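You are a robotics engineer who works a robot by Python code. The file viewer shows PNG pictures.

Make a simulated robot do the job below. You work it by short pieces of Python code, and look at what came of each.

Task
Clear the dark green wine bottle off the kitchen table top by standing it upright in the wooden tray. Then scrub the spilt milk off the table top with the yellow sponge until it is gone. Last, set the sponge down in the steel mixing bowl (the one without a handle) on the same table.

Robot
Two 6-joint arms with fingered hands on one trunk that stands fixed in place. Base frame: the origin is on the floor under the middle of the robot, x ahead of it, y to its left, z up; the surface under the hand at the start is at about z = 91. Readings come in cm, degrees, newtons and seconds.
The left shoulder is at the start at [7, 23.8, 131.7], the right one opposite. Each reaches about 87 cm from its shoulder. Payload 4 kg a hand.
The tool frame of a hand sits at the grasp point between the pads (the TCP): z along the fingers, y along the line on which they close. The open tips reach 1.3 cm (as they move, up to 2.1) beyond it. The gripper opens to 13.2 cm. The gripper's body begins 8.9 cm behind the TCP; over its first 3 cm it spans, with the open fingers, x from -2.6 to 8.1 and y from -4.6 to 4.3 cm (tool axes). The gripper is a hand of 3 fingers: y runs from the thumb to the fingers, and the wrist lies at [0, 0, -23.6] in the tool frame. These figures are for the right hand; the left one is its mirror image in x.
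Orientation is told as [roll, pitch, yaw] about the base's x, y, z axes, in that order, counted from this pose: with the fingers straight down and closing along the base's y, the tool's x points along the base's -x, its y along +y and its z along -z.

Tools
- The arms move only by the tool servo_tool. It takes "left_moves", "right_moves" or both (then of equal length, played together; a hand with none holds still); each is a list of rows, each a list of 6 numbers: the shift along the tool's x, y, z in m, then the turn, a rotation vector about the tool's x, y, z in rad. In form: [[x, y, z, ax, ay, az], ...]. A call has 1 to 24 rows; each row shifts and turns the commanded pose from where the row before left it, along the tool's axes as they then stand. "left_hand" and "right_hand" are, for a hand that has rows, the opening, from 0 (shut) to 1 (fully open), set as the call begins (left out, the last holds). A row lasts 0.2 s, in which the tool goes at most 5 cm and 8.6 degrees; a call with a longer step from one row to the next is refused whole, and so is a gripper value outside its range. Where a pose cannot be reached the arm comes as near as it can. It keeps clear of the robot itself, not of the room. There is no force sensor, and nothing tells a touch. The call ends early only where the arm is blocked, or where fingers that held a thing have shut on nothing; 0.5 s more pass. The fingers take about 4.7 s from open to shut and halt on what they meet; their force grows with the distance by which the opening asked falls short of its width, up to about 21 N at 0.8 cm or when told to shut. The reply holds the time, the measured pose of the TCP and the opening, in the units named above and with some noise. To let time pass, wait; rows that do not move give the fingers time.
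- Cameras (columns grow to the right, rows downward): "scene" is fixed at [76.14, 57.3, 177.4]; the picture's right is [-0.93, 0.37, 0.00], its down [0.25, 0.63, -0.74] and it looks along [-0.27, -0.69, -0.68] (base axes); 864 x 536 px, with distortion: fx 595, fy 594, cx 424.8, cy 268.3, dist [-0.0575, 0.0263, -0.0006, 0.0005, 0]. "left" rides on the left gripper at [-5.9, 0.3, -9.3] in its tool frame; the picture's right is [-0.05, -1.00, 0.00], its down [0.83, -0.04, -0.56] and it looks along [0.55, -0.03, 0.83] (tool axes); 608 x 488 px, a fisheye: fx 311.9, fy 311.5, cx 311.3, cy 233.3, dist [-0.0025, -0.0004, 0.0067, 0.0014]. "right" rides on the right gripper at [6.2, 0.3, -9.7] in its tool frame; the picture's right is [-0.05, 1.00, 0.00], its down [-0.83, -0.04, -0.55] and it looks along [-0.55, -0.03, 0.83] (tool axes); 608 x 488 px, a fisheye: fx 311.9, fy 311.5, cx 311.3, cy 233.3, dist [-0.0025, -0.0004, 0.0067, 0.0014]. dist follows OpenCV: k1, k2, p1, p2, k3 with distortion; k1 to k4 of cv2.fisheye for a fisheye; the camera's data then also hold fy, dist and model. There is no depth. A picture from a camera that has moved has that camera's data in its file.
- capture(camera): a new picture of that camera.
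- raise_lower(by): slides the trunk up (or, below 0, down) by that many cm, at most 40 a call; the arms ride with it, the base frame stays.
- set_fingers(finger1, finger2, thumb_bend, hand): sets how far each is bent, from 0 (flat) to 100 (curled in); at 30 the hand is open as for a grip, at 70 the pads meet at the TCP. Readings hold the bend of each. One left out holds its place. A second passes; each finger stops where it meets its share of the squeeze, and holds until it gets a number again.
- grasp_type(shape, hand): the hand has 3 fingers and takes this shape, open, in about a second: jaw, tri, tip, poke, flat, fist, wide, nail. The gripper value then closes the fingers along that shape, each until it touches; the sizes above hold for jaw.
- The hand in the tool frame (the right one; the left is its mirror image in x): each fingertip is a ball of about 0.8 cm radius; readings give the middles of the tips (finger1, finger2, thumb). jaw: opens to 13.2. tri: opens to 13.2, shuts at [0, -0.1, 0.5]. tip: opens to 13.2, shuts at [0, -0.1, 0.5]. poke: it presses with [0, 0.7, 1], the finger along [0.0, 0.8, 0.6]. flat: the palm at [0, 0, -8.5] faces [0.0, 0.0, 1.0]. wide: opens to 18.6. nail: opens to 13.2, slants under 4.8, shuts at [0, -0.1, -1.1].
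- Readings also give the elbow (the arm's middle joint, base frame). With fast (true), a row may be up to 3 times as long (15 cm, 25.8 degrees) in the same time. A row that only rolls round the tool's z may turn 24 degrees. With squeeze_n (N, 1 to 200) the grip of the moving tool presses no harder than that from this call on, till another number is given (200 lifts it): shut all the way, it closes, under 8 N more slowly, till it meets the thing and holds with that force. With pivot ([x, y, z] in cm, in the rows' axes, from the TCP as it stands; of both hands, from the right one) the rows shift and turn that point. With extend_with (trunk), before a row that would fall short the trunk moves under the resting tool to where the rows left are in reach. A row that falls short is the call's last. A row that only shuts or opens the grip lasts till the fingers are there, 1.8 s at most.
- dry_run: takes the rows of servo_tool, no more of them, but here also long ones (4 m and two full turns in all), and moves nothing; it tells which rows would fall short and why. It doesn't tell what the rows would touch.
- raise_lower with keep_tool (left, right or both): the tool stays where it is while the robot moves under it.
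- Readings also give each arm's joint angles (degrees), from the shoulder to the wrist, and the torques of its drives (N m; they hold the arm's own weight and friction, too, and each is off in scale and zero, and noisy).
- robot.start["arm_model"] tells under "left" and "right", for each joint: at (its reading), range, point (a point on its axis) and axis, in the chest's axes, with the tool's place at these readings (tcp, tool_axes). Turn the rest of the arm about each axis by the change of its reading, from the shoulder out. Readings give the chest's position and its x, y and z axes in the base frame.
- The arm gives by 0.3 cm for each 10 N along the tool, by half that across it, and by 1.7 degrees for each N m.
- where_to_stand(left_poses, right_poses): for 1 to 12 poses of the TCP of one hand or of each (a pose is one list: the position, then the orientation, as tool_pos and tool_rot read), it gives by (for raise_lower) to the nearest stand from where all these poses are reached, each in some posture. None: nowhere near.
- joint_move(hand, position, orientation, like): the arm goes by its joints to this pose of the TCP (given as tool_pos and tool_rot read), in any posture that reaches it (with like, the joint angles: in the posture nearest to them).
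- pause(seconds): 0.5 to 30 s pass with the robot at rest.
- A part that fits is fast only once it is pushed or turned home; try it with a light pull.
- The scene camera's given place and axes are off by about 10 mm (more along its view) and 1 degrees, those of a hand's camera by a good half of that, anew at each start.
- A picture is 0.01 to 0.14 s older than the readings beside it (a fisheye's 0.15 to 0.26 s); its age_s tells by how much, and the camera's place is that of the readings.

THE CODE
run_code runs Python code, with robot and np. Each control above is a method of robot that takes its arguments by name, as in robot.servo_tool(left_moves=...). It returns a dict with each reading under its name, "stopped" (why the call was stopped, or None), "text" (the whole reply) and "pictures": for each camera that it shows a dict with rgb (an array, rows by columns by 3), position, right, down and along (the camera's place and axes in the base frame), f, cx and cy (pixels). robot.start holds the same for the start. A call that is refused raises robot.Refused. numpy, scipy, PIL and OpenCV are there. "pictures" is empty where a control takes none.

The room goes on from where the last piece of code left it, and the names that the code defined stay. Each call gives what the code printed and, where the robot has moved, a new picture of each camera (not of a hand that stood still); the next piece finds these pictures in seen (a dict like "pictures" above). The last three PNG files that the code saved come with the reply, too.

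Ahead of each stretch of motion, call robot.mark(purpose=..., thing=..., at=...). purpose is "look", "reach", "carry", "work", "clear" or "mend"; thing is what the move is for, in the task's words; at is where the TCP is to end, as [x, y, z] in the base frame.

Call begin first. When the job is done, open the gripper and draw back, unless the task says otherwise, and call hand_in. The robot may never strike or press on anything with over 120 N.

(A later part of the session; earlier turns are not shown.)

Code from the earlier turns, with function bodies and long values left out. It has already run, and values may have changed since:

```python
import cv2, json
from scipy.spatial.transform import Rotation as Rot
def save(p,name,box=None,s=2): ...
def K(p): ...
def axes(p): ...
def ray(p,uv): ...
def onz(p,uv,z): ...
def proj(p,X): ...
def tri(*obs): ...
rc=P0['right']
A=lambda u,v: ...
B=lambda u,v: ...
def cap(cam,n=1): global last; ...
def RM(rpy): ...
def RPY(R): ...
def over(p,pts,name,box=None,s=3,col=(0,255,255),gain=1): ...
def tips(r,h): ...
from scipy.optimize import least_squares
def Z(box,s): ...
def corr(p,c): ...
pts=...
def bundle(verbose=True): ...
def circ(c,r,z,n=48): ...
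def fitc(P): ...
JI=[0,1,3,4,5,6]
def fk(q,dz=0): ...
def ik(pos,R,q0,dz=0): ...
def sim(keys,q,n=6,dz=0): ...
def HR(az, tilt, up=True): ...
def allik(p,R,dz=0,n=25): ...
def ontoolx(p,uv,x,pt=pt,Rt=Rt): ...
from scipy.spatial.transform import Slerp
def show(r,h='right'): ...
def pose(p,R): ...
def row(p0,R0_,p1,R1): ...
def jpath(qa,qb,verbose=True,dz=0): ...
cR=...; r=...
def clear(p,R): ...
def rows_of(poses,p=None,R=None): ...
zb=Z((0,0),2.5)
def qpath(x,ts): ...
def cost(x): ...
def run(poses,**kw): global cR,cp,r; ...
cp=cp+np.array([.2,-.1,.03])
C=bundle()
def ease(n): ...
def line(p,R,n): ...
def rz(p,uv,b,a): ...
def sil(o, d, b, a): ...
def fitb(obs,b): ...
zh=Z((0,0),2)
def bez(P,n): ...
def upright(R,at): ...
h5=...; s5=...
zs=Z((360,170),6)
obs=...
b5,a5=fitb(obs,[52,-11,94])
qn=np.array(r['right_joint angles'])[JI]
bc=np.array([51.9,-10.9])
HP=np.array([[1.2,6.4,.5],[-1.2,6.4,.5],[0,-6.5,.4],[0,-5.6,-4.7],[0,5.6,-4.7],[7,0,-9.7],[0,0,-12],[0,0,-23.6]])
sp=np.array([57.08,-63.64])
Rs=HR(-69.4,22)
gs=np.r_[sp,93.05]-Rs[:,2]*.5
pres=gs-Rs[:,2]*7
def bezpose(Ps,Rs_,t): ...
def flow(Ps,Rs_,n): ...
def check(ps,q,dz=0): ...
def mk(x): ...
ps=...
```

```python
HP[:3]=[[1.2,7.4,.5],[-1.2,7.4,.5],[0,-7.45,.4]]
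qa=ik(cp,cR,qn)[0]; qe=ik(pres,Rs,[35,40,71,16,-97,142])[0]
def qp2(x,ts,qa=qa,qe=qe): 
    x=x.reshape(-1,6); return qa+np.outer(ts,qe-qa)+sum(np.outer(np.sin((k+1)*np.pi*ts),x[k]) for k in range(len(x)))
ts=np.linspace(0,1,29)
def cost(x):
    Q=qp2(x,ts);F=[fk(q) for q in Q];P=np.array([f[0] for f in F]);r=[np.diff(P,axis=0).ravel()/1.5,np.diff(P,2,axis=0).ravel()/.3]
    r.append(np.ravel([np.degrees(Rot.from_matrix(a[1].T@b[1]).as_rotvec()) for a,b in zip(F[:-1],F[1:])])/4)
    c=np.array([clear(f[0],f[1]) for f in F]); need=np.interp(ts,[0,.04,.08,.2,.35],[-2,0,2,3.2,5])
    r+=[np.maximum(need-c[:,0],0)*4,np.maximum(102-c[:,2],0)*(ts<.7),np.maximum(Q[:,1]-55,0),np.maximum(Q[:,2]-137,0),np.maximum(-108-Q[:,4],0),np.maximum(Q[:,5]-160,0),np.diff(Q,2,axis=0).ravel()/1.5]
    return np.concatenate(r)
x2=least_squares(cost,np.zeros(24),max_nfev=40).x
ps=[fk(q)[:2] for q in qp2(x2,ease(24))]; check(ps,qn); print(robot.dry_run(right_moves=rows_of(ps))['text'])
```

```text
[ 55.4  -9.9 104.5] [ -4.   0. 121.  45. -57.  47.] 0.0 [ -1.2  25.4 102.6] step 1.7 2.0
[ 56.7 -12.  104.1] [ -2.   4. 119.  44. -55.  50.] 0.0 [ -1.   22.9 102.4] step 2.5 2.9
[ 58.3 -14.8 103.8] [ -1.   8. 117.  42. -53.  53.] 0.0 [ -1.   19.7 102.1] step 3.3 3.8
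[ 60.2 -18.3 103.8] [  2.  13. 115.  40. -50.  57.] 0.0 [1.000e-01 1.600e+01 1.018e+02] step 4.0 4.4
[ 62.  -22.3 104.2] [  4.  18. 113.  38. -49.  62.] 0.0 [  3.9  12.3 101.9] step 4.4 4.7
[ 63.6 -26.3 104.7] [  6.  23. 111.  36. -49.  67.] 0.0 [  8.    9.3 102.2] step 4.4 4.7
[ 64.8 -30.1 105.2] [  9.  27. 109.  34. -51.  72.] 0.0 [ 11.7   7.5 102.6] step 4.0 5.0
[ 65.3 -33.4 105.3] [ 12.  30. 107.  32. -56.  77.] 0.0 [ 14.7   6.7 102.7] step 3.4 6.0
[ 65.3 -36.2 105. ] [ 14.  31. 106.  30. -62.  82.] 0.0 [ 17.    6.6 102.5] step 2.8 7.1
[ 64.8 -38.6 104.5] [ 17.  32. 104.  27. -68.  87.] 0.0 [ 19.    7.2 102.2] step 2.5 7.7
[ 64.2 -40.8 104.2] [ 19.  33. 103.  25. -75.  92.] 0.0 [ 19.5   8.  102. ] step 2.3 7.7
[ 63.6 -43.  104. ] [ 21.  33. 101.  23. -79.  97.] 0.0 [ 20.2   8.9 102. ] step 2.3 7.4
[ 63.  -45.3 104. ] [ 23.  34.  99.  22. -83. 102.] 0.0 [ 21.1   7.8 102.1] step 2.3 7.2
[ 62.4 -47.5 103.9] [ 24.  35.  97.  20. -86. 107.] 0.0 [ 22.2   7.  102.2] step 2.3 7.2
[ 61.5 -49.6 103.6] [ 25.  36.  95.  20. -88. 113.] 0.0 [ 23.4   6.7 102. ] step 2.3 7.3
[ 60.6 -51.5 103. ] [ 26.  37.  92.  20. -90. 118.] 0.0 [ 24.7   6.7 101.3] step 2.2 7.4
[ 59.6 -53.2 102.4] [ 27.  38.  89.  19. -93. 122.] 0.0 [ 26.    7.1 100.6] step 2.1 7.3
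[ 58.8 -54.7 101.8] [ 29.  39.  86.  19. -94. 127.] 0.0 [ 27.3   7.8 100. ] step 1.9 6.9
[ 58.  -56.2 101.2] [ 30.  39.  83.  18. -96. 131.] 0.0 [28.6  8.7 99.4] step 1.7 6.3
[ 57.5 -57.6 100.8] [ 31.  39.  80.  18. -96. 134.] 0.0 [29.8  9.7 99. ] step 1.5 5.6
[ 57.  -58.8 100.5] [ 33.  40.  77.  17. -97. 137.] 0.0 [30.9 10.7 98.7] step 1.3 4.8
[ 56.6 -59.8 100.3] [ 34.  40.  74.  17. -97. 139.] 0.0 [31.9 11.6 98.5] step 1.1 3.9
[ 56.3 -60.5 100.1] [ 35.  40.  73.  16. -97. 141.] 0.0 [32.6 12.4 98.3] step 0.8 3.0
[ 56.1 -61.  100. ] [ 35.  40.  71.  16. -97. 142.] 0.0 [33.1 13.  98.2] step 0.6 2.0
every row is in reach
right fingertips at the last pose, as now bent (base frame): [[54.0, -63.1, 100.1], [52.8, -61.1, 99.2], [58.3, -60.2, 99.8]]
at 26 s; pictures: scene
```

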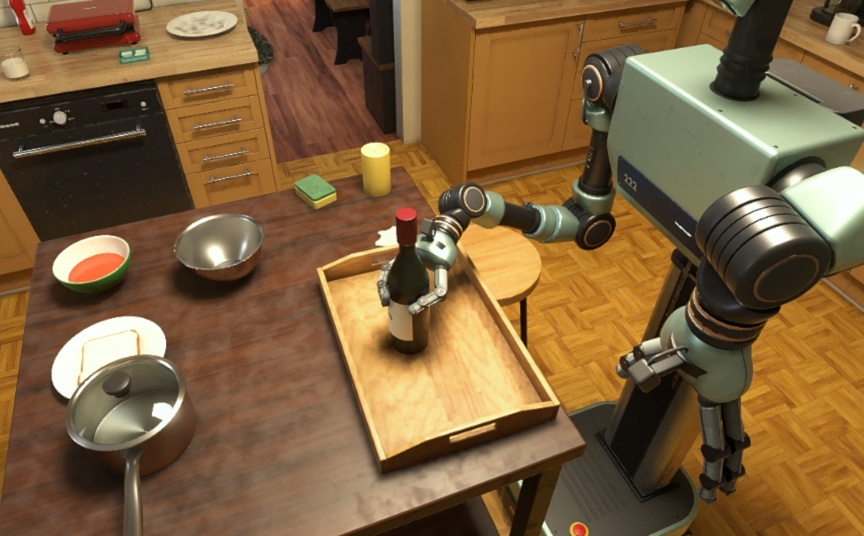

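```python
HP=np.array([[1.2,7.4,.5],[-1.2,7.4,.5],[0,-7.45,.4],[0,-6.9,-2],[0,6.9,-2],[0,-5.6,-5],[0,5.6,-5],[0,0,-12],[0,0,-23.6]]);HRd=np.array([.85,.85,.85,.9,.9,1,1,3.5,5])
def clear(p,R):
    X=p+HP@R.T
    db=np.hypot(*(X[:,:2]-bc).T)-3.7-HRd
    dw=np.hypot(np.maximum(np.hypot(*(X[:,:2]-[81,-43.7]).T)-9.2,0),np.maximum(X[:,2]-100.3,0))-HRd
    return db.min(),dw.min(),(X[:,2]-HRd).min()
keys=[(0,cp,cR),(.12,cp-cR[:,2]*6,cR),(.25,[48.5,-19,107],HR(30,62)),(.42,[52,-29,107],HR(5,50)),(.65,[55,-43,106],HR(-30,35)),(1,pres,Rs)]
q=qa;Qk=[]
for t,p,R in keys: q,e=ik(np.array(p,float),R,q);Qk.append(q);print(q.round(0),round(e,2))
Qi=np.array([np.interp(ts,[k[0] for k in keys],np.array(Qk)[:,j]) for j in range(6)]).T
Bm=np.array([np.sin((k+1)*np.pi*ts) for k in range(5)]).T
x0=np.linalg.lstsq(Bm,Qi-qp2(np.zeros(6),ts),rcond=None)[0].ravel()
def cost(x):
    Q=qp2(x,ts);F=[fk(q) for q in Q];P=np.array([f[0] for f in F]);r=[np.diff(P,axis=0).ravel()/1.5,np.diff(P,2,axis=0).ravel()/.3]
    r.append(np.ravel([np.degrees(Rot.from_matrix(a[1].T@b[1]).as_rotvec()) for a,b in zip(F[:-1],F[1:])])/3)
    c=np.array([clear(f[0],f[1]) for f in F]); need=np.interp(ts,[0,.04,.08,.2,.35],[0,1.5,2.3,2.6,5])
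    r+=[np.maximum(need-c[:,0],0)*6,np.maximum(102-c[:,2],0)*(ts<.7),np.maximum(Q[:,1]-52,0),np.maximum(Q[:,2]-138,0),np.maximum(-108-Q[:,4],0),np.maximum(Q[:,5]-160,0),np.diff(Q,2,axis=0).ravel()/1.5]
    return np.concatenate(r)
x2=least_squares(cost,x0,max_nfev=40).x
np.set_printoptions(suppress=True)
ps=[fk(q)[:2] for q in qp2(x2,ease(24))]; check(ps,qn); print(robot.dry_run(right_moves=rows_of(ps))['text'])
```

```text
[ -4.  -2. 122.  46. -58.  45.] 0.0
[-12.  13. 131.  52. -52.  55.] 0.0
[-13.  35. 139.  40. -56.  89.] 0.0
[ -1.  37. 136.  26. -78. 112.] 0.0
[  17.   37.  116.   19. -101.  128.] 0.0
[ 35.  40.  71.  16. -97. 142.] 0.0
[ 54.   -9.2 104.9] [ -5.  -0. 123.  45. -59.  48.] 0.0 [  1.3  26.6 102.8] step 0.8 1.5
[ 53.2 -10.1 104.9] [ -5.   3. 125.  45. -61.  52.] 0.0 [  1.6  26.4 102.7] step 1.2 2.3
[ 52.1 -11.2 104.8] [ -6.   6. 127.  45. -63.  57.] 0.0 [  2.1  26.2 102.5] step 1.6 3.0
[ 50.9 -12.7 104.7] [ -6.  11. 130.  44. -66.  63.] 0.0 [  2.3  26.  102.3] step 1.9 3.8
[ 49.7 -14.4 104.6] [ -7.  16. 133.  43. -68.  71.] 0.0 [  2.4  25.7 102.1] step 2.1 4.5
[ 48.6 -16.5 104.5] [ -7.  22. 135.  43. -71.  79.] 0.0 [  2.7  25.2 102. ] step 2.3 5.2
[ 47.9 -19.  104.4] [ -7.  29. 137.  42. -73.  88.] 0.0 [  3.1  24.4 101.9] step 2.6 5.8
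[ 47.6 -21.7 104.4] [ -6.  36. 138.  41. -75.  97.] 0.0 [  3.7  23.5 101.9] step 2.8 6.5
[ 47.7 -24.7 104.4] [ -5.  42. 138.  41. -77. 106.] 0.0 [  4.7  22.6 102. ] step 3.0 7.2
[ 48.  -27.8 104.4] [ -4.  46. 137.  40. -80. 114.] 0.0 [  6.3  21.9 102.1] step 3.1 7.8
[ 48.6 -31.  104.4] [ -2.  49. 135.  39. -83. 121.] 0.0 [  8.6  21.5 102.1] step 3.2 8.3
[ 49.3 -34.1 104.4] [  1.  50. 132.  38. -86. 126.] 0.0 [ 11.4  21.4 102.1] step 3.2 8.4
[ 50.2 -37.3 104.3] [  3.  50. 128.  37. -90. 130.] 0.0 [ 14.7  21.5 102.1] step 3.3 8.2
[ 51.1 -40.6 104.1] [  6.  50. 123.  36. -92. 133.] 0.0 [ 18.3  19.2 102. ] step 3.4 7.9
[ 52.  -43.7 103.8] [ 10.  49. 118.  34. -95. 135.] 0.0 [ 21.1  16.5 101.7] step 3.3 7.6
[ 52.7 -46.7 103.4] [ 13.  47. 112.  32. -97. 137.] 0.0 [ 22.4  14.3 101.3] step 3.1 7.3
[ 53.4 -49.5 102.8] [ 16.  46. 106.  29. -99. 138.] 0.0 [ 23.8  12.6 100.8] step 2.9 6.9
[ 54.1 -52.  102.2] [  20.   45.   99.   27. -100.  139.] 0.0 [ 25.5  11.6 100.2] step 2.7 6.4
[ 54.7 -54.3 101.6] [  23.   43.   93.   24. -100.  140.] 0.0 [27.2 11.2 99.7] step 2.4 5.7
[ 55.2 -56.3 101.2] [ 27.  42.  87.  22. -99. 141.] 0.0 [28.9 11.3 99.3] step 2.1 4.9
[ 55.6 -58.1 100.8] [ 30.  41.  82.  20. -99. 141.] 0.0 [30.4 11.7 98.9] step 1.8 4.1
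[ 55.9 -59.4 100.4] [ 32.  41.  77.  18. -98. 142.] 0.0 [31.6 12.2 98.6] step 1.4 3.2
[ 56.  -60.4 100.2] [ 34.  40.  74.  17. -98. 142.] 0.0 [32.5 12.8 98.4] step 1.0 2.4
[ 56.1 -61.  100. ] [ 35.  40.  71.  16. -97. 142.] 0.0 [33.1 13.2 98.2] step 0.7 1.6
every row is in reach
right fingertips at the last pose, as now bent (base frame): [[53.9, -63.1, 100.1], [52.8, -61.1, 99.2], [58.3, -60.2, 99.8]]
at 26 s; pictures: scene
```

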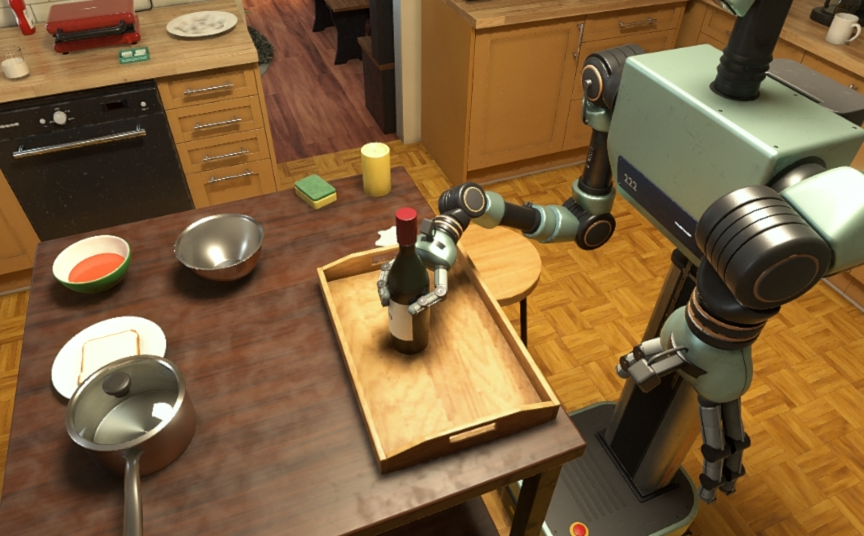

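```python
psA=[fk(q)[:2] for q in qp2(x2,.37*ease(10))]; psB=[fk(q)[:2] for q in qp2(x2,.37+.63*ease(16))]
print(np.degrees(np.linalg.norm(np.array(rows_of(psA+psB))[:,3:],axis=1)).round(1))
robot.mark(purpose='clear',thing='dark green wine bottle',at=psA[-1][0].round(1).tolist())
run([(cp,cR)],right_hand=1.0)
if r['right_opening']>11.5: run(psA)
```

```text
[1.8 3.3 4.7 5.7 6.3 6.5 6.2 5.3 4.  2.2 2.  3.3 4.5 5.5 6.4 6.9 7.3 7.5
 7.5 7.3 6.8 6.  5.  3.9 2.8 1.7]
t 27.5 stopped None pos [54.34, -8.56, 104.98] rot [3.9, 74.5, -136.4] open 13.17 bend [30.0, 30.0, 30.0] 
  tips [[1.2, 7.44, 0.54], [-1.21, 7.41, 0.49], [0.0, -7.46, 0.38]] q [-5.0, -2.1, 0.0, 122.3, 45.7, -58.1, 45.7] tau [6.3, -0.58, -0.61, 5.71, 0.55, 0.77, 0.06] chest [0.25, 0.13, 131.7]
  cmd [ 54.52  -8.53 104.92] err [-0.18 -0.03  0.06] [ 0.   0.1 -0.2]
t 30.5 stopped None pos [47.79, -27.05, 104.55] rot [-3.3, 40.9, -169.0] open 13.17 bend [30.0, 30.0, 30.0] 
  tips [[1.2, 7.44, 0.54], [-1.21, 7.41, 0.49], [0.0, -7.46, 0.38]] q [-4.1, 45.5, 0.0, 138.1, 39.9, -79.4, 112.5] tau [5.23, 7.86, -0.94, 3.02, -0.24, 0.66, 0.03] chest [0.25, 0.05, 131.63]
  cmd [ 47.92 -27.18 104.4 ] err [-0.13  0.13  0.15] [-0.1 -0.1  0. ]
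at 31 s; pictures: scene, right
```

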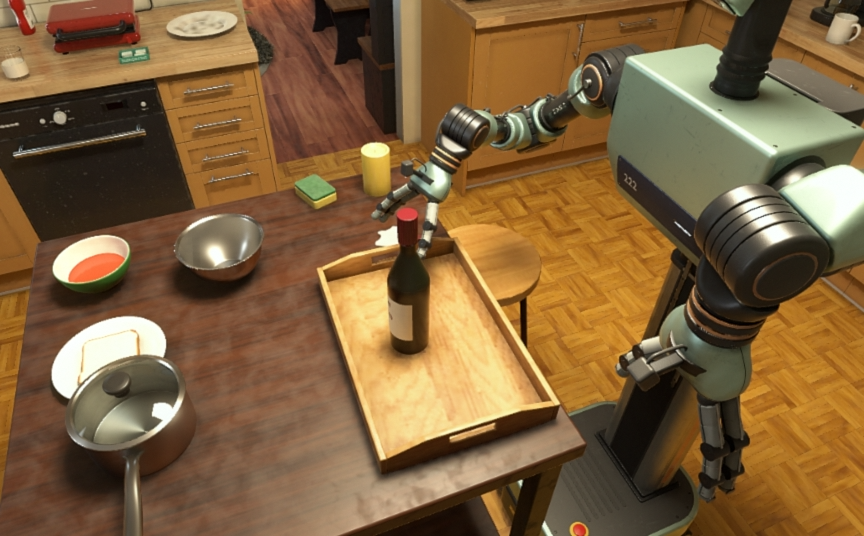

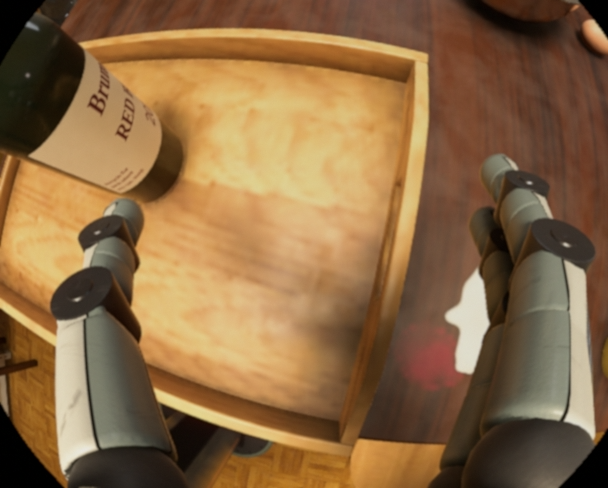

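```python
P6=dict(seen); r6c=cap('right',3)
robot.mark(purpose='reach',thing='yellow sponge',at=gs.round(1).tolist())
run(psB,right_hand=0.72)
r7c=cap('right',4)
SP=np.array([[55.76,-68.94,94.19],[61.6,-66.87,94.19],[58.3,-58.35,94.17],[52.65,-60.4,94.19]])
over(corr(r7c,C['right']),SP,'a.png',None,2.5,gain=1.3)
over(r6c,[],'b.png',(300,20,608,488),3,gain=1.3)
```

```text
t 34.2 stopped None pos [56.08, -60.97, 100.05] rot [-0.1, 21.9, 110.8] open 9.41 bend [41.0, 41.0, 42.0] 
  tips [[1.23, 5.61, 0.45], [-1.25, 5.58, 0.44], [-0.04, -5.74, 0.4]] q [34.4, 40.7, 0.0, 72.5, 16.7, -97.7, 142.6] tau [12.11, 9.97, -1.07, 3.9, -0.3, 0.44, 0.03] chest [0.27, -0.03, 131.8]
  cmd [ 56.09 -61.01 100.  ] err [-0.01  0.04  0.05] [ 0.1 -0.1  0.2]
at 34 s; pictures: scene, right, a.png, b.png
```

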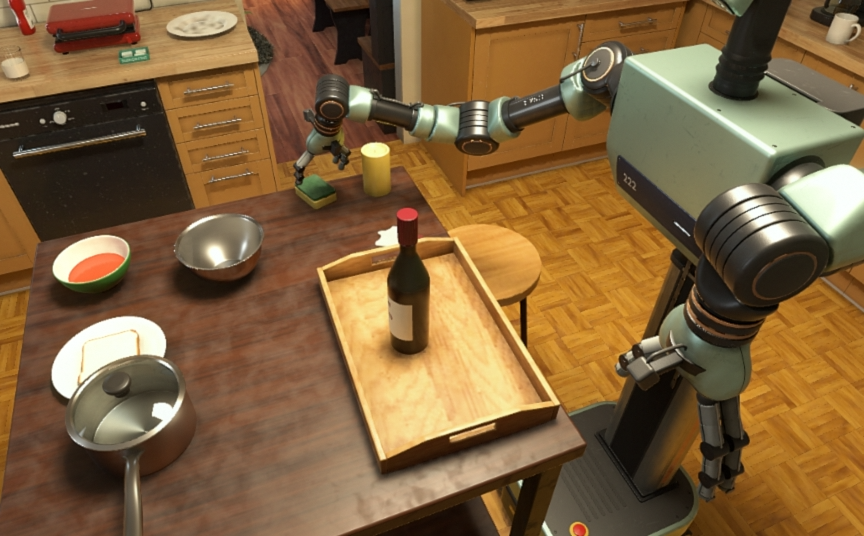

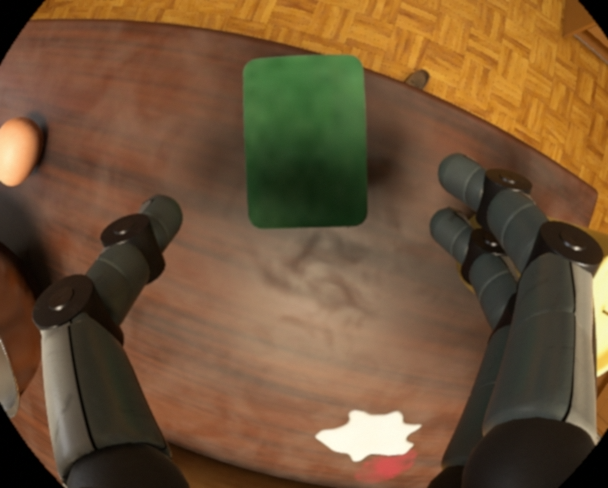

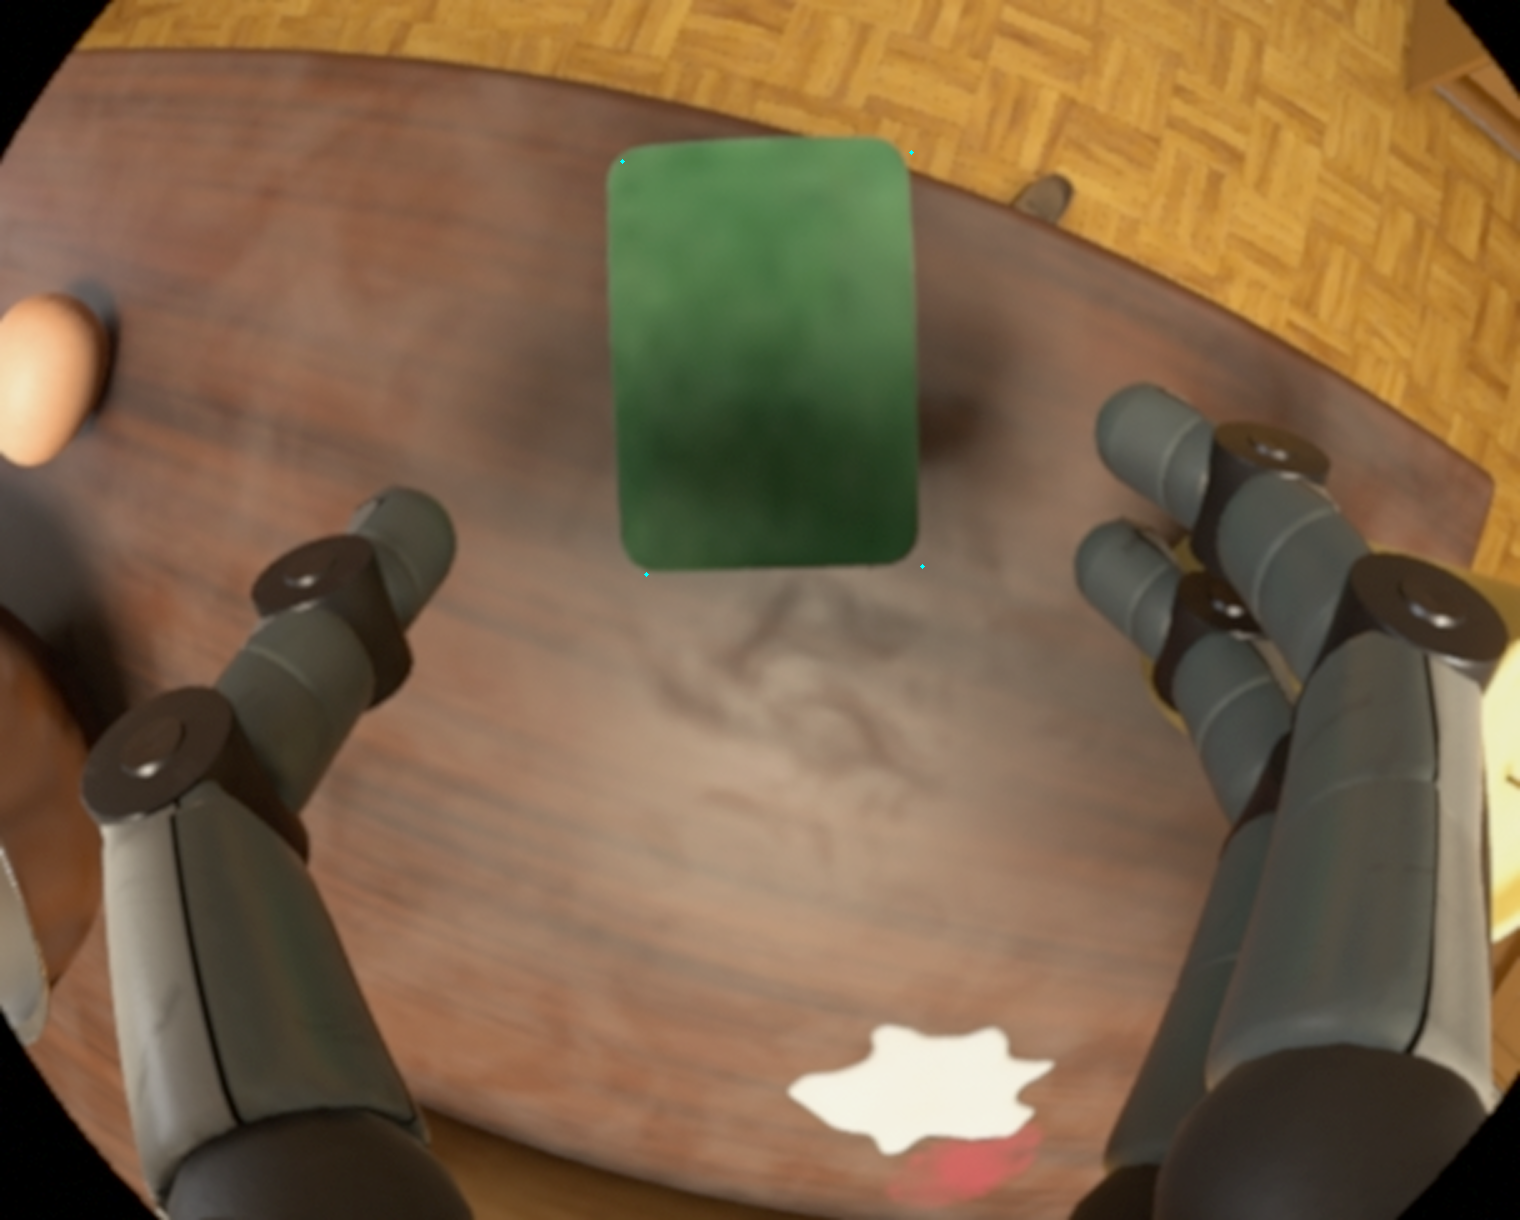

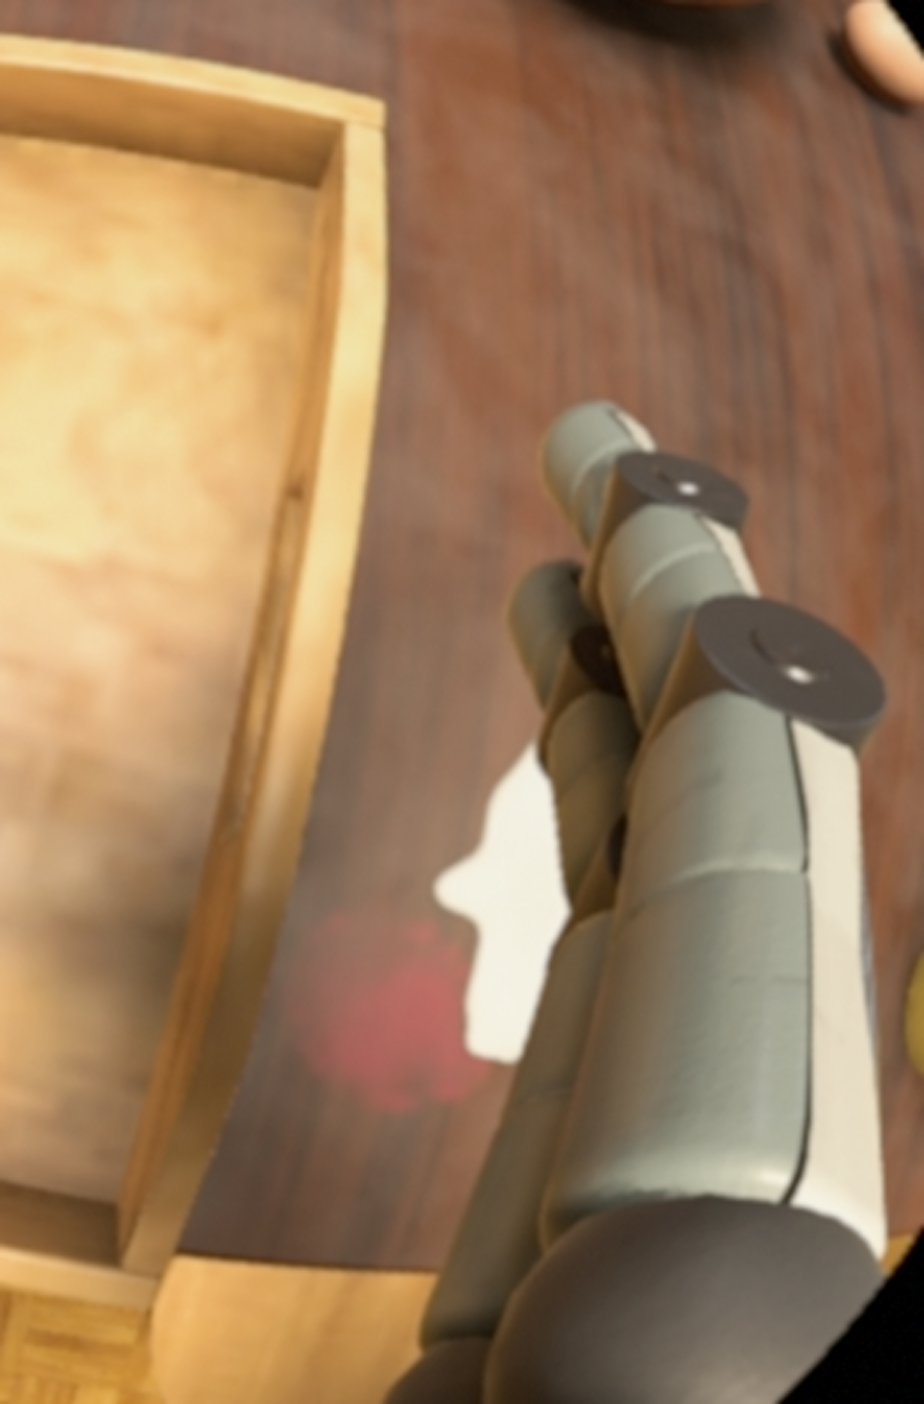

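```python
z6=Z((300,20),3)
pts['trfr'][1].append(('right',r6c,z6(385,102))); pts['trnr'][1].append(('right',r6c,z6(152,1311)))
pts['trfloor'][1].append(('right',r6c,z6(318,188)))
pts['tnr'][1].append(('right',r7c,zb(1494,478)))
for n,q in [('s1',(900,146)),('s2',(615,158)),('s3',(630,563)),('s4',(910,555)),('milkf',(788,1091)),('milk2',(1054,1064)),('milk3',(997,1027)),('milk4',(880,1026))]: pts[n][1].append(('right',r7c,zb(*q)))
pts['milk5']=('T',[('right',rc,B(724,303)),('right',r6c,z6(433,888)),('right',r7c,zb(892,1154))])
C=bundle(); p7=corr(r7c,C['right']); rcc=corr(rc,C['right'])
im=r7c['rgb'].astype(int); m=((im[...,1]>im[...,0]+4)&(im[...,1]>im[...,2]+4)).astype(np.uint8); m[:,:230]=0;m[:,380:]=0;m[240:]=0
cn=max(cv2.findContours(m,cv2.RETR_EXTERNAL,cv2.CHAIN_APPROX_NONE)[0],key=cv2.contourArea)[:,0]
print(cv2.minAreaRect(np.array([onz(p7,q,94.2)[:2] for q in cn],np.float32)))
m=(rc['rgb'].min(2)>185).astype(np.uint8); m[:,:310]=0;m[:,380:]=0;m[160:]=0;m[:85]=0
cn=max(cv2.findContours(m,cv2.RETR_EXTERNAL,cv2.CHAIN_APPROX_NONE)[0],key=cv2.contourArea)[:,0]
MILK=np.array([onz(rcc,q,91.2) for q in cn]);print(MILK.min(0),MILK.max(0))
```

```text
cost 43.91260546342144 max 6.848392602223967
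[[ 0.34 -0.   -0.75 -0.23  0.   -0.08]
 [ 0.    0.45  0.84 -0.24  0.6   0.29]
 [-0.47 -0.28 -1.98  0.28 -0.02 -0.14]]
{'R': (np.float64(95.44), np.float64(0.1)), 'S': (np.float64(93.88), np.float64(0.15)), 'T': (np.float64(90.97), np.float64(0.09))}
tnr [ 32.49 -69.62  90.87] [0.15 0.18 0.14]
tfr [121.4  -69.94  90.96] [0.22 0.28 0.12]
tnl [32.47 19.51 90.97] [0.15 0.14 0.12]
candle [ 41.9  -61.13 102.59] [0.12 0.18 0.3 ]
trfr [ 63.93 -33.02  95.45] [0.07 0.06 0.11]
trnr [ 33.25 -31.98  95.43] [0.08 0.08 0.11]
trnl [34.78 13.66 95.44] [0.15 0.15 0.13]
trnlb [34.7  13.52 90.97] [0.15 0.16 0.12]
s1 [ 55.84 -69.04  93.89] [0.07 0.1  0.16]
s2 [ 61.68 -66.94  93.9 ] [0.09 0.09 0.16]
s3 [ 58.59 -58.41  93.88] [0.07 0.06 0.16]
s4 [ 52.82 -60.48  93.87] [0.06 0.06 0.15]
milkf [ 49.18 -40.98  91.05] [0.08 0.16 0.13]
milk2 [ 39.98 -44.32  91.  ] [0.09 0.1  0.11]
milk3 [ 43.21 -45.78  90.99] [0.09 0.1  0.11]
milk4 [ 47.27 -44.93  90.98] [0.07 0.1  0.11]
estop [15.24 11.88 26.05] [0.29 0.27 0.54]
trfl [65.51 12.73 95.46] [0.12 0.14 0.1 ]
cap [ 77.5  -22.97 121.15] [0.15 0.1  0.09]
knob [ 99.92  -8.49 105.14] [0.15 0.12 0.11]
label1 [ 73.52 -22.76 104.84] [0.62 0.24 0.37]
label2 [ 74.   -22.54  95.4 ] [0.39 0.16 0.43]
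trfloor [ 62.53 -31.71  92.69] [0.23 0.09 0.35]
milk5 [ 43.94 -37.77  90.94] [0.07 0.08 0.1 ]
((57.236328125, -63.72739028930664), (6.399770259857178, 9.326247215270996), 19.872421264648438)
[ 39.51618445 -45.46114441  91.2       ] [ 48.69295346 -38.22385821  91.2       ]
at 34 s; pictures: none, as the robot has not moved
```

```python
sp=np.array([57.23,-63.72]); Rs=HR(-70.2,21); gs=np.r_[sp,92.8]-Rs[:,2]*.5
robot.mark(purpose='reach',thing='yellow sponge',at=gs.round(1).tolist())
if run(line(gs,Rs,6),right_hand=0.62):
    run([(cp,cR)],right_hand=0.0)
over(corr(cap('right',3),C['right']),tips(r,'right'),'a.png',(100,0,520,400),3,gain=1.5)
over(corr(cap('scene',4),C['scene']),[],'b.png',(270,140,370,220),9,gain=1.4)
```

```text
t 36.0 stopped None pos [57.08, -63.56, 93.18] rot [0.1, 20.9, 110.0] open 8.03 bend [45.0, 46.0, 46.0] 
  tips [[1.3, 4.87, 0.48], [-1.21, 4.8, 0.48], [0.02, -5.03, 0.35]] q [37.3, 37.5, 0.0, 56.1, 13.3, -85.1, 139.5] tau [12.16, 9.82, -0.79, 4.71, -0.25, 0.29, 0.09] chest [0.28, -0.02, 131.8]
  cmd [ 57.17 -63.55  93.27] err [-0.09 -0.01 -0.09] [0.1 0.1 0.2]
t 41.1 stopped None pos [57.11, -63.52, 93.21] rot [0.0, 20.9, 109.8] open 2.49 bend [74.0, 74.0, 51.0] 
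  tips [[1.2, -0.08, 0.31], [-1.14, -0.12, 0.44], [0.02, -3.84, 0.25]] q [37.3, 37.5, 0.0, 56.2, 13.4, -85.1, 139.6] tau [12.14, 9.88, -0.88, 4.72, -0.2, 0.15, 0.05] chest [0.28, -0.01, 131.8]
  cmd [ 57.17 -63.55  93.27] err [-0.06  0.03 -0.06] [0.1 0.  0. ]
at 41 s; pictures: scene, right, a.png, b.png
```

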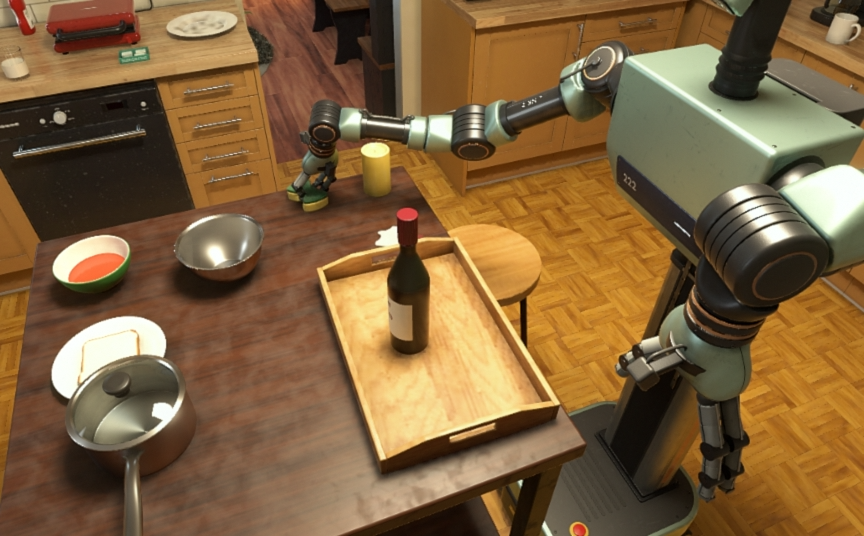

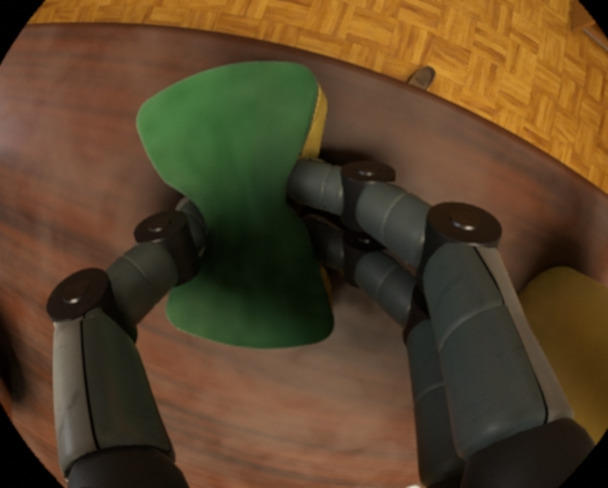

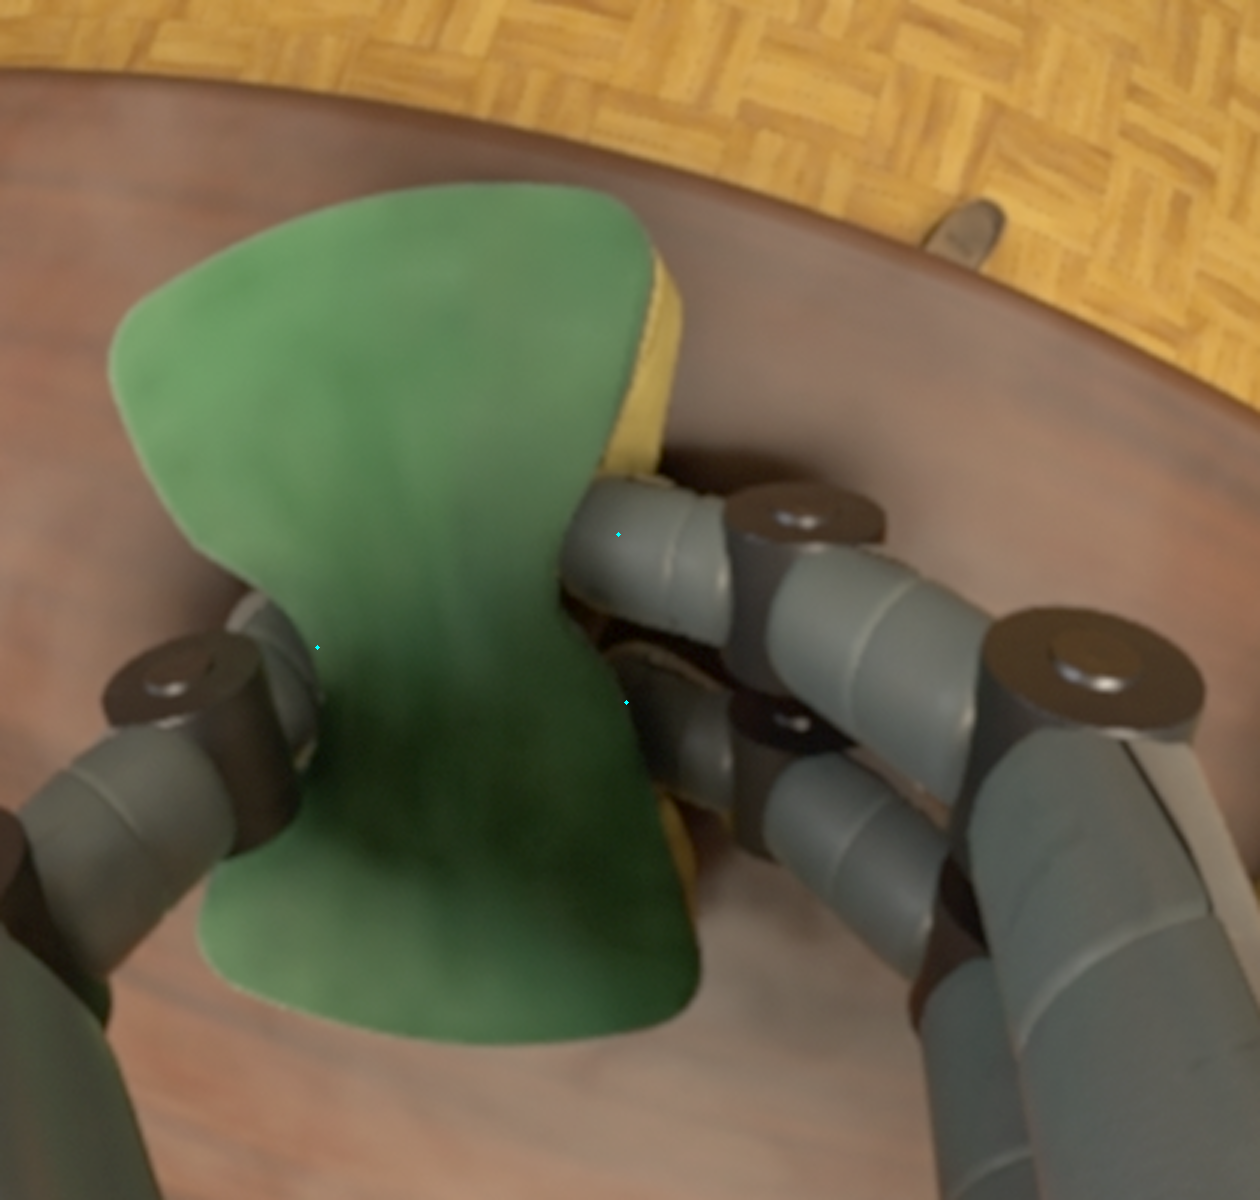

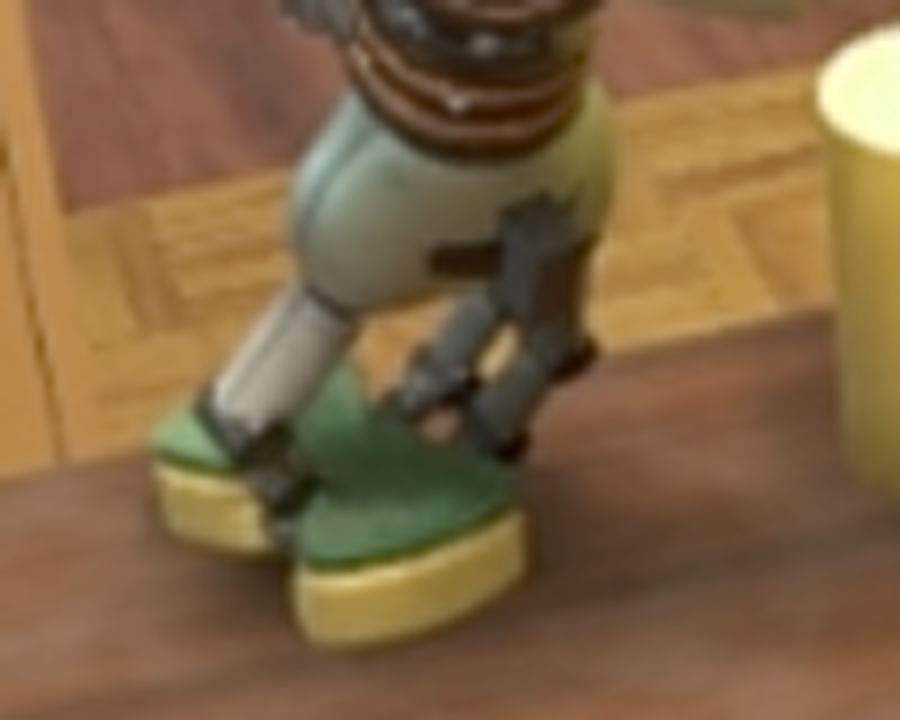

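```python
Rw=HR(-55,21); w0=np.array([51.0,-41.9,93.27])
X,e=bez([cp,cp+[0,0,4.5],w0+[1,-4,5],w0+[0,0,1.0]],13); sl=Slerp([0,1],Rot.from_matrix([cR,Rw]))
ps=[(x,sl(s).as_matrix()) for x,s in zip(X,e)]
d=robot.dry_run(right_moves=rows_of(ps+[([38.5,-41.5,92.8],Rw),([38.5,-43,92.8],Rw)]))['text'];print(d)
robot.mark(purpose='carry',thing='yellow sponge',at=w0.round(1).tolist())
run(ps,right_hand=0.23)
over(corr(cap('right',3),C['right']),tips(r,'right'),'a.png',(60,0,560,488),2.5,gain=1.5)
over(corr(cap('scene',4),C['scene']),[],'b.png',(320,185,430,275),9,gain=1.4)
```

```text
every row is in reach
right fingertips at the last pose, as now bent (base frame): [[39.2, -43.9, 93.0], [37.9, -42.1, 92.0], [41.6, -40.8, 92.5]]
t 44.2 stopped None pos [50.7, -41.73, 94.27] rot [0.4, 20.9, 125.0] open 3.07 bend [63.0, 62.0, 57.0] 
  tips [[1.15, 2.01, 0.61], [-1.21, 2.08, 0.66], [0.02, -3.17, 0.51]] q [13.6, 24.7, 0.0, 105.7, 8.0, -106.9, 145.0] tau [9.76, 7.07, -1.08, 4.1, -0.15, 0.31, 0.09] chest [0.28, 0.01, 131.74]
  cmd [ 51.   -41.9   94.27] err [-0.3   0.17  0.  ] [-0.1  0.4 -0.1]
at 44 s; pictures: scene, right, a.png, b.png
```

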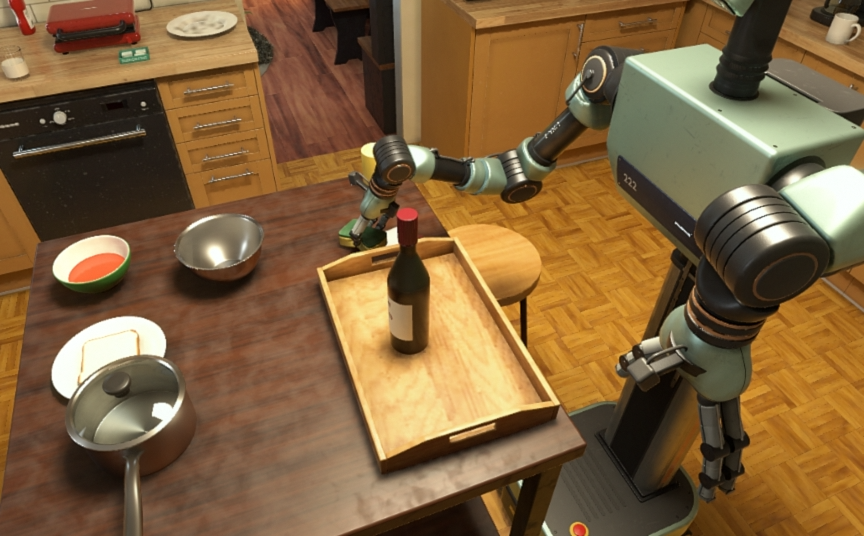

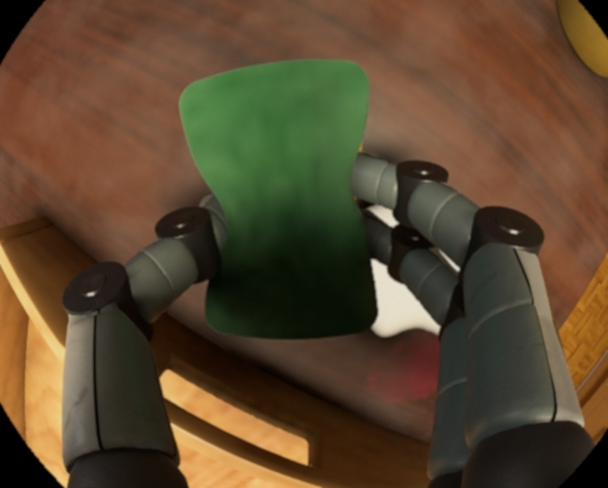

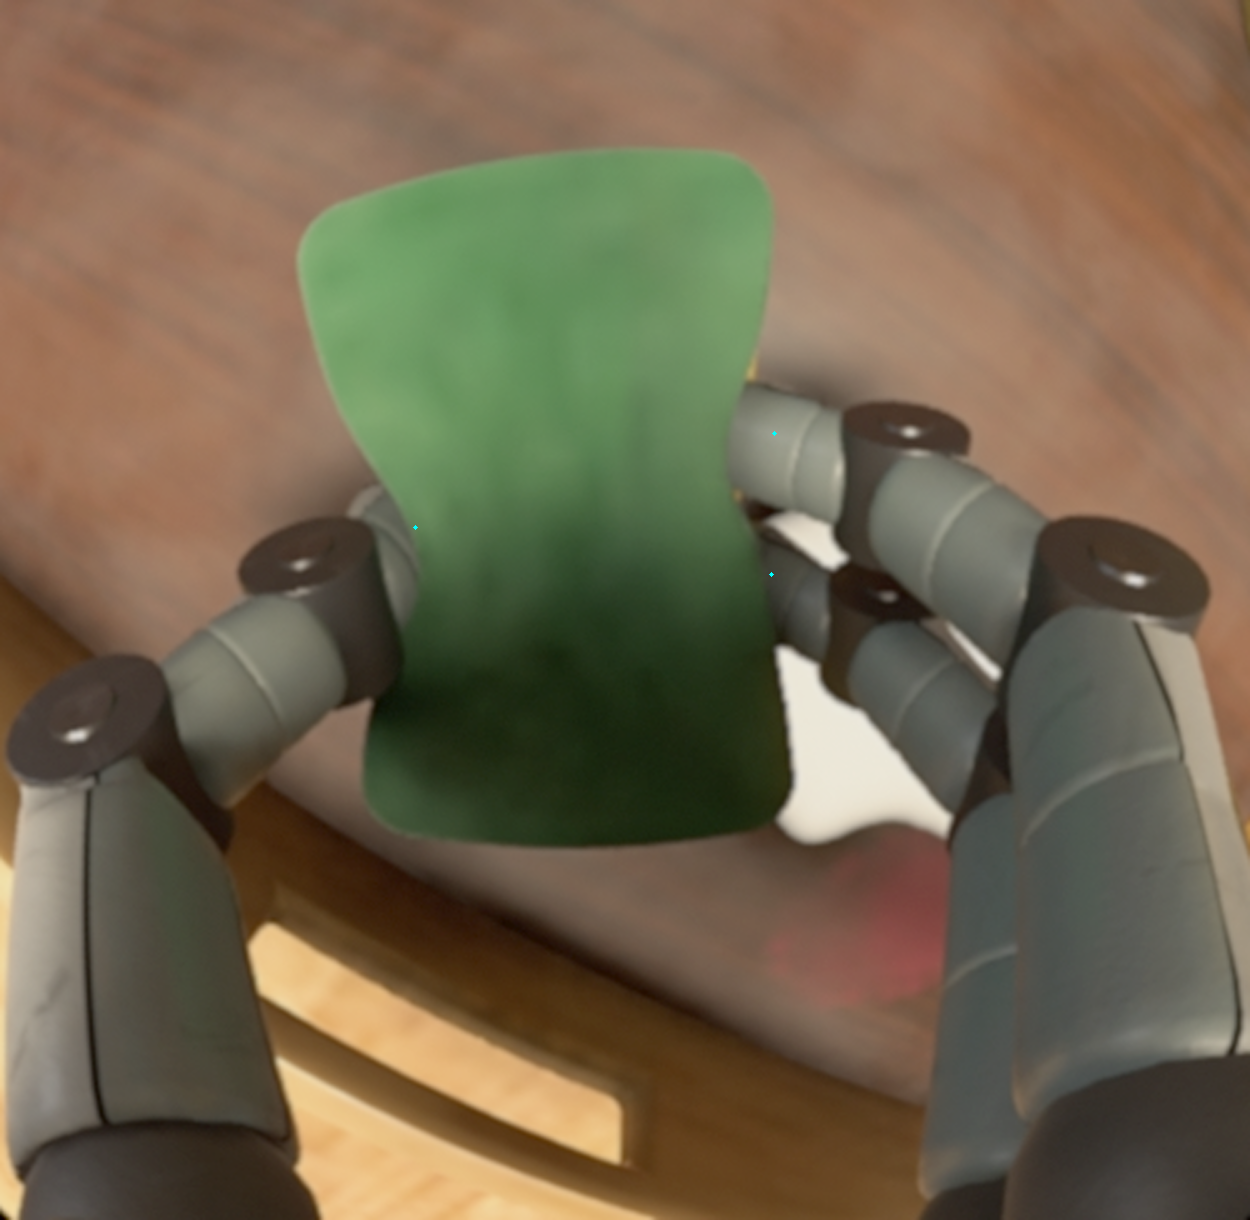

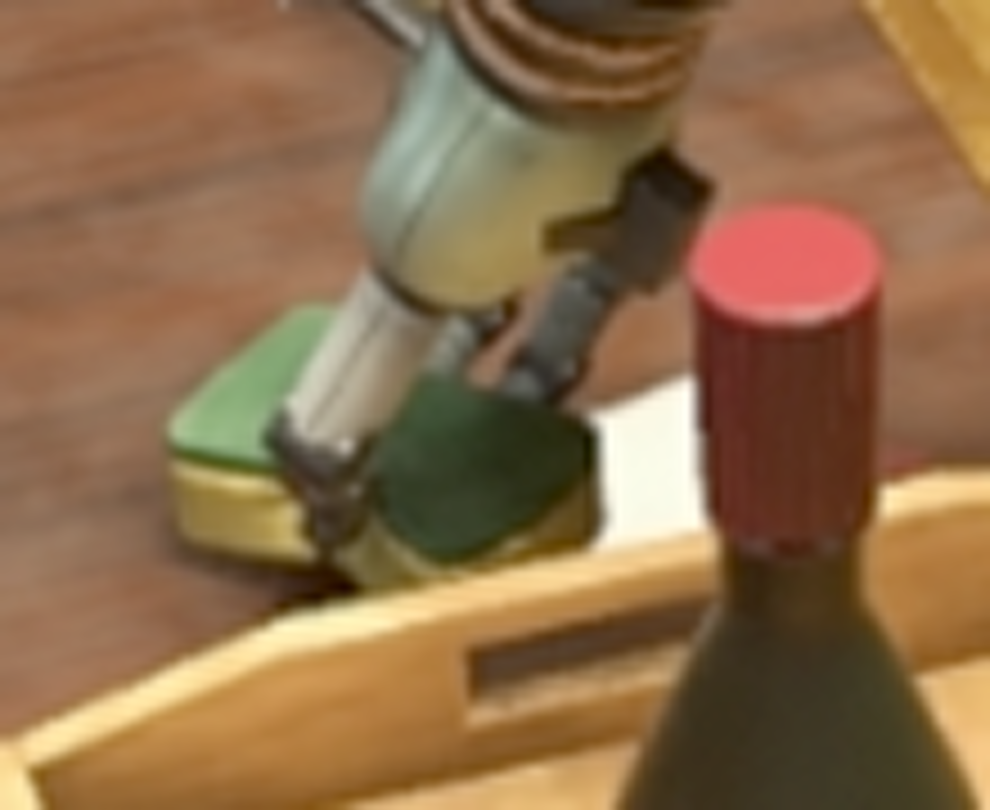

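```python
tau_free=np.array(r['right_joint torques']); before=cap('right',3)
zw=93.05
robot.mark(purpose='work',thing='spilt milk',at=[51.0,-41.9,zw])
if run(line([50.6,-41.7,zw],Rw,3)):
    if run(line([39.5,-41.7,zw],Rw,7)):
        h8=cap('right',3); over(h8,[],'a.png',None,2,gain=1.4)
        run(line([51,-42.2,zw],Rw,7))
```

```text
t 45.3 stopped None pos [50.36, -41.72, 93.13] rot [0.2, 21.0, 124.9] open 3.21 bend [63.0, 62.0, 57.0] 
  tips [[1.15, 2.01, 0.61], [-1.21, 2.08, 0.66], [0.02, -3.28, 0.5]] q [11.9, 24.5, 0.0, 105.7, 7.6, -105.2, 145.5] tau [7.27, 5.37, -0.85, 3.58, 0.15, -0.05, 0.06] chest [0.26, 0.01, 131.75]
  cmd [ 50.6  -41.7   93.05] err [-0.24 -0.02  0.08] [-0.1  0.2 -0.2]
t 47.2 stopped None pos [39.32, -41.57, 93.1] rot [0.1, 20.9, 124.9] open 3.12 bend [62.0, 62.0, 57.0] 
  tips [[1.15, 2.01, 0.61], [-1.21, 2.08, 0.66], [-0.04, -3.3, 0.52]] q [-10.8, 44.3, 0.0, 127.0, 24.3, -101.6, 166.0] tau [2.92, 8.52, -0.47, 2.82, 0.25, -0.26, 0.04] chest [0.15, 0.02, 131.68]
  cmd [ 39.5  -41.7   93.05] err [-0.18  0.13  0.05] [ 0.   0.1 -0.1]
t 49.0 stopped None pos [50.84, -41.99, 93.03] rot [0.2, 20.7, 124.9] open 3.11 bend [62.0, 62.0, 57.0] 
  tips [[1.17, 2.06, 0.61], [-1.15, 2.1, 0.71], [0.04, -3.15, 0.56]] q [12.9, 24.5, 0.0, 104.3, 7.7, -104.9, 145.0] tau [8.55, 6.01, -0.52, 4.82, -0.06, 0.65, 0.12] chest [0.15, 0.05, 131.68]
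  cmd [ 51.   -42.2   93.05] err [-0.16  0.21 -0.02] [ 0.1  0.3 -0.2]
at 49 s; pictures: scene, right, a.png
```

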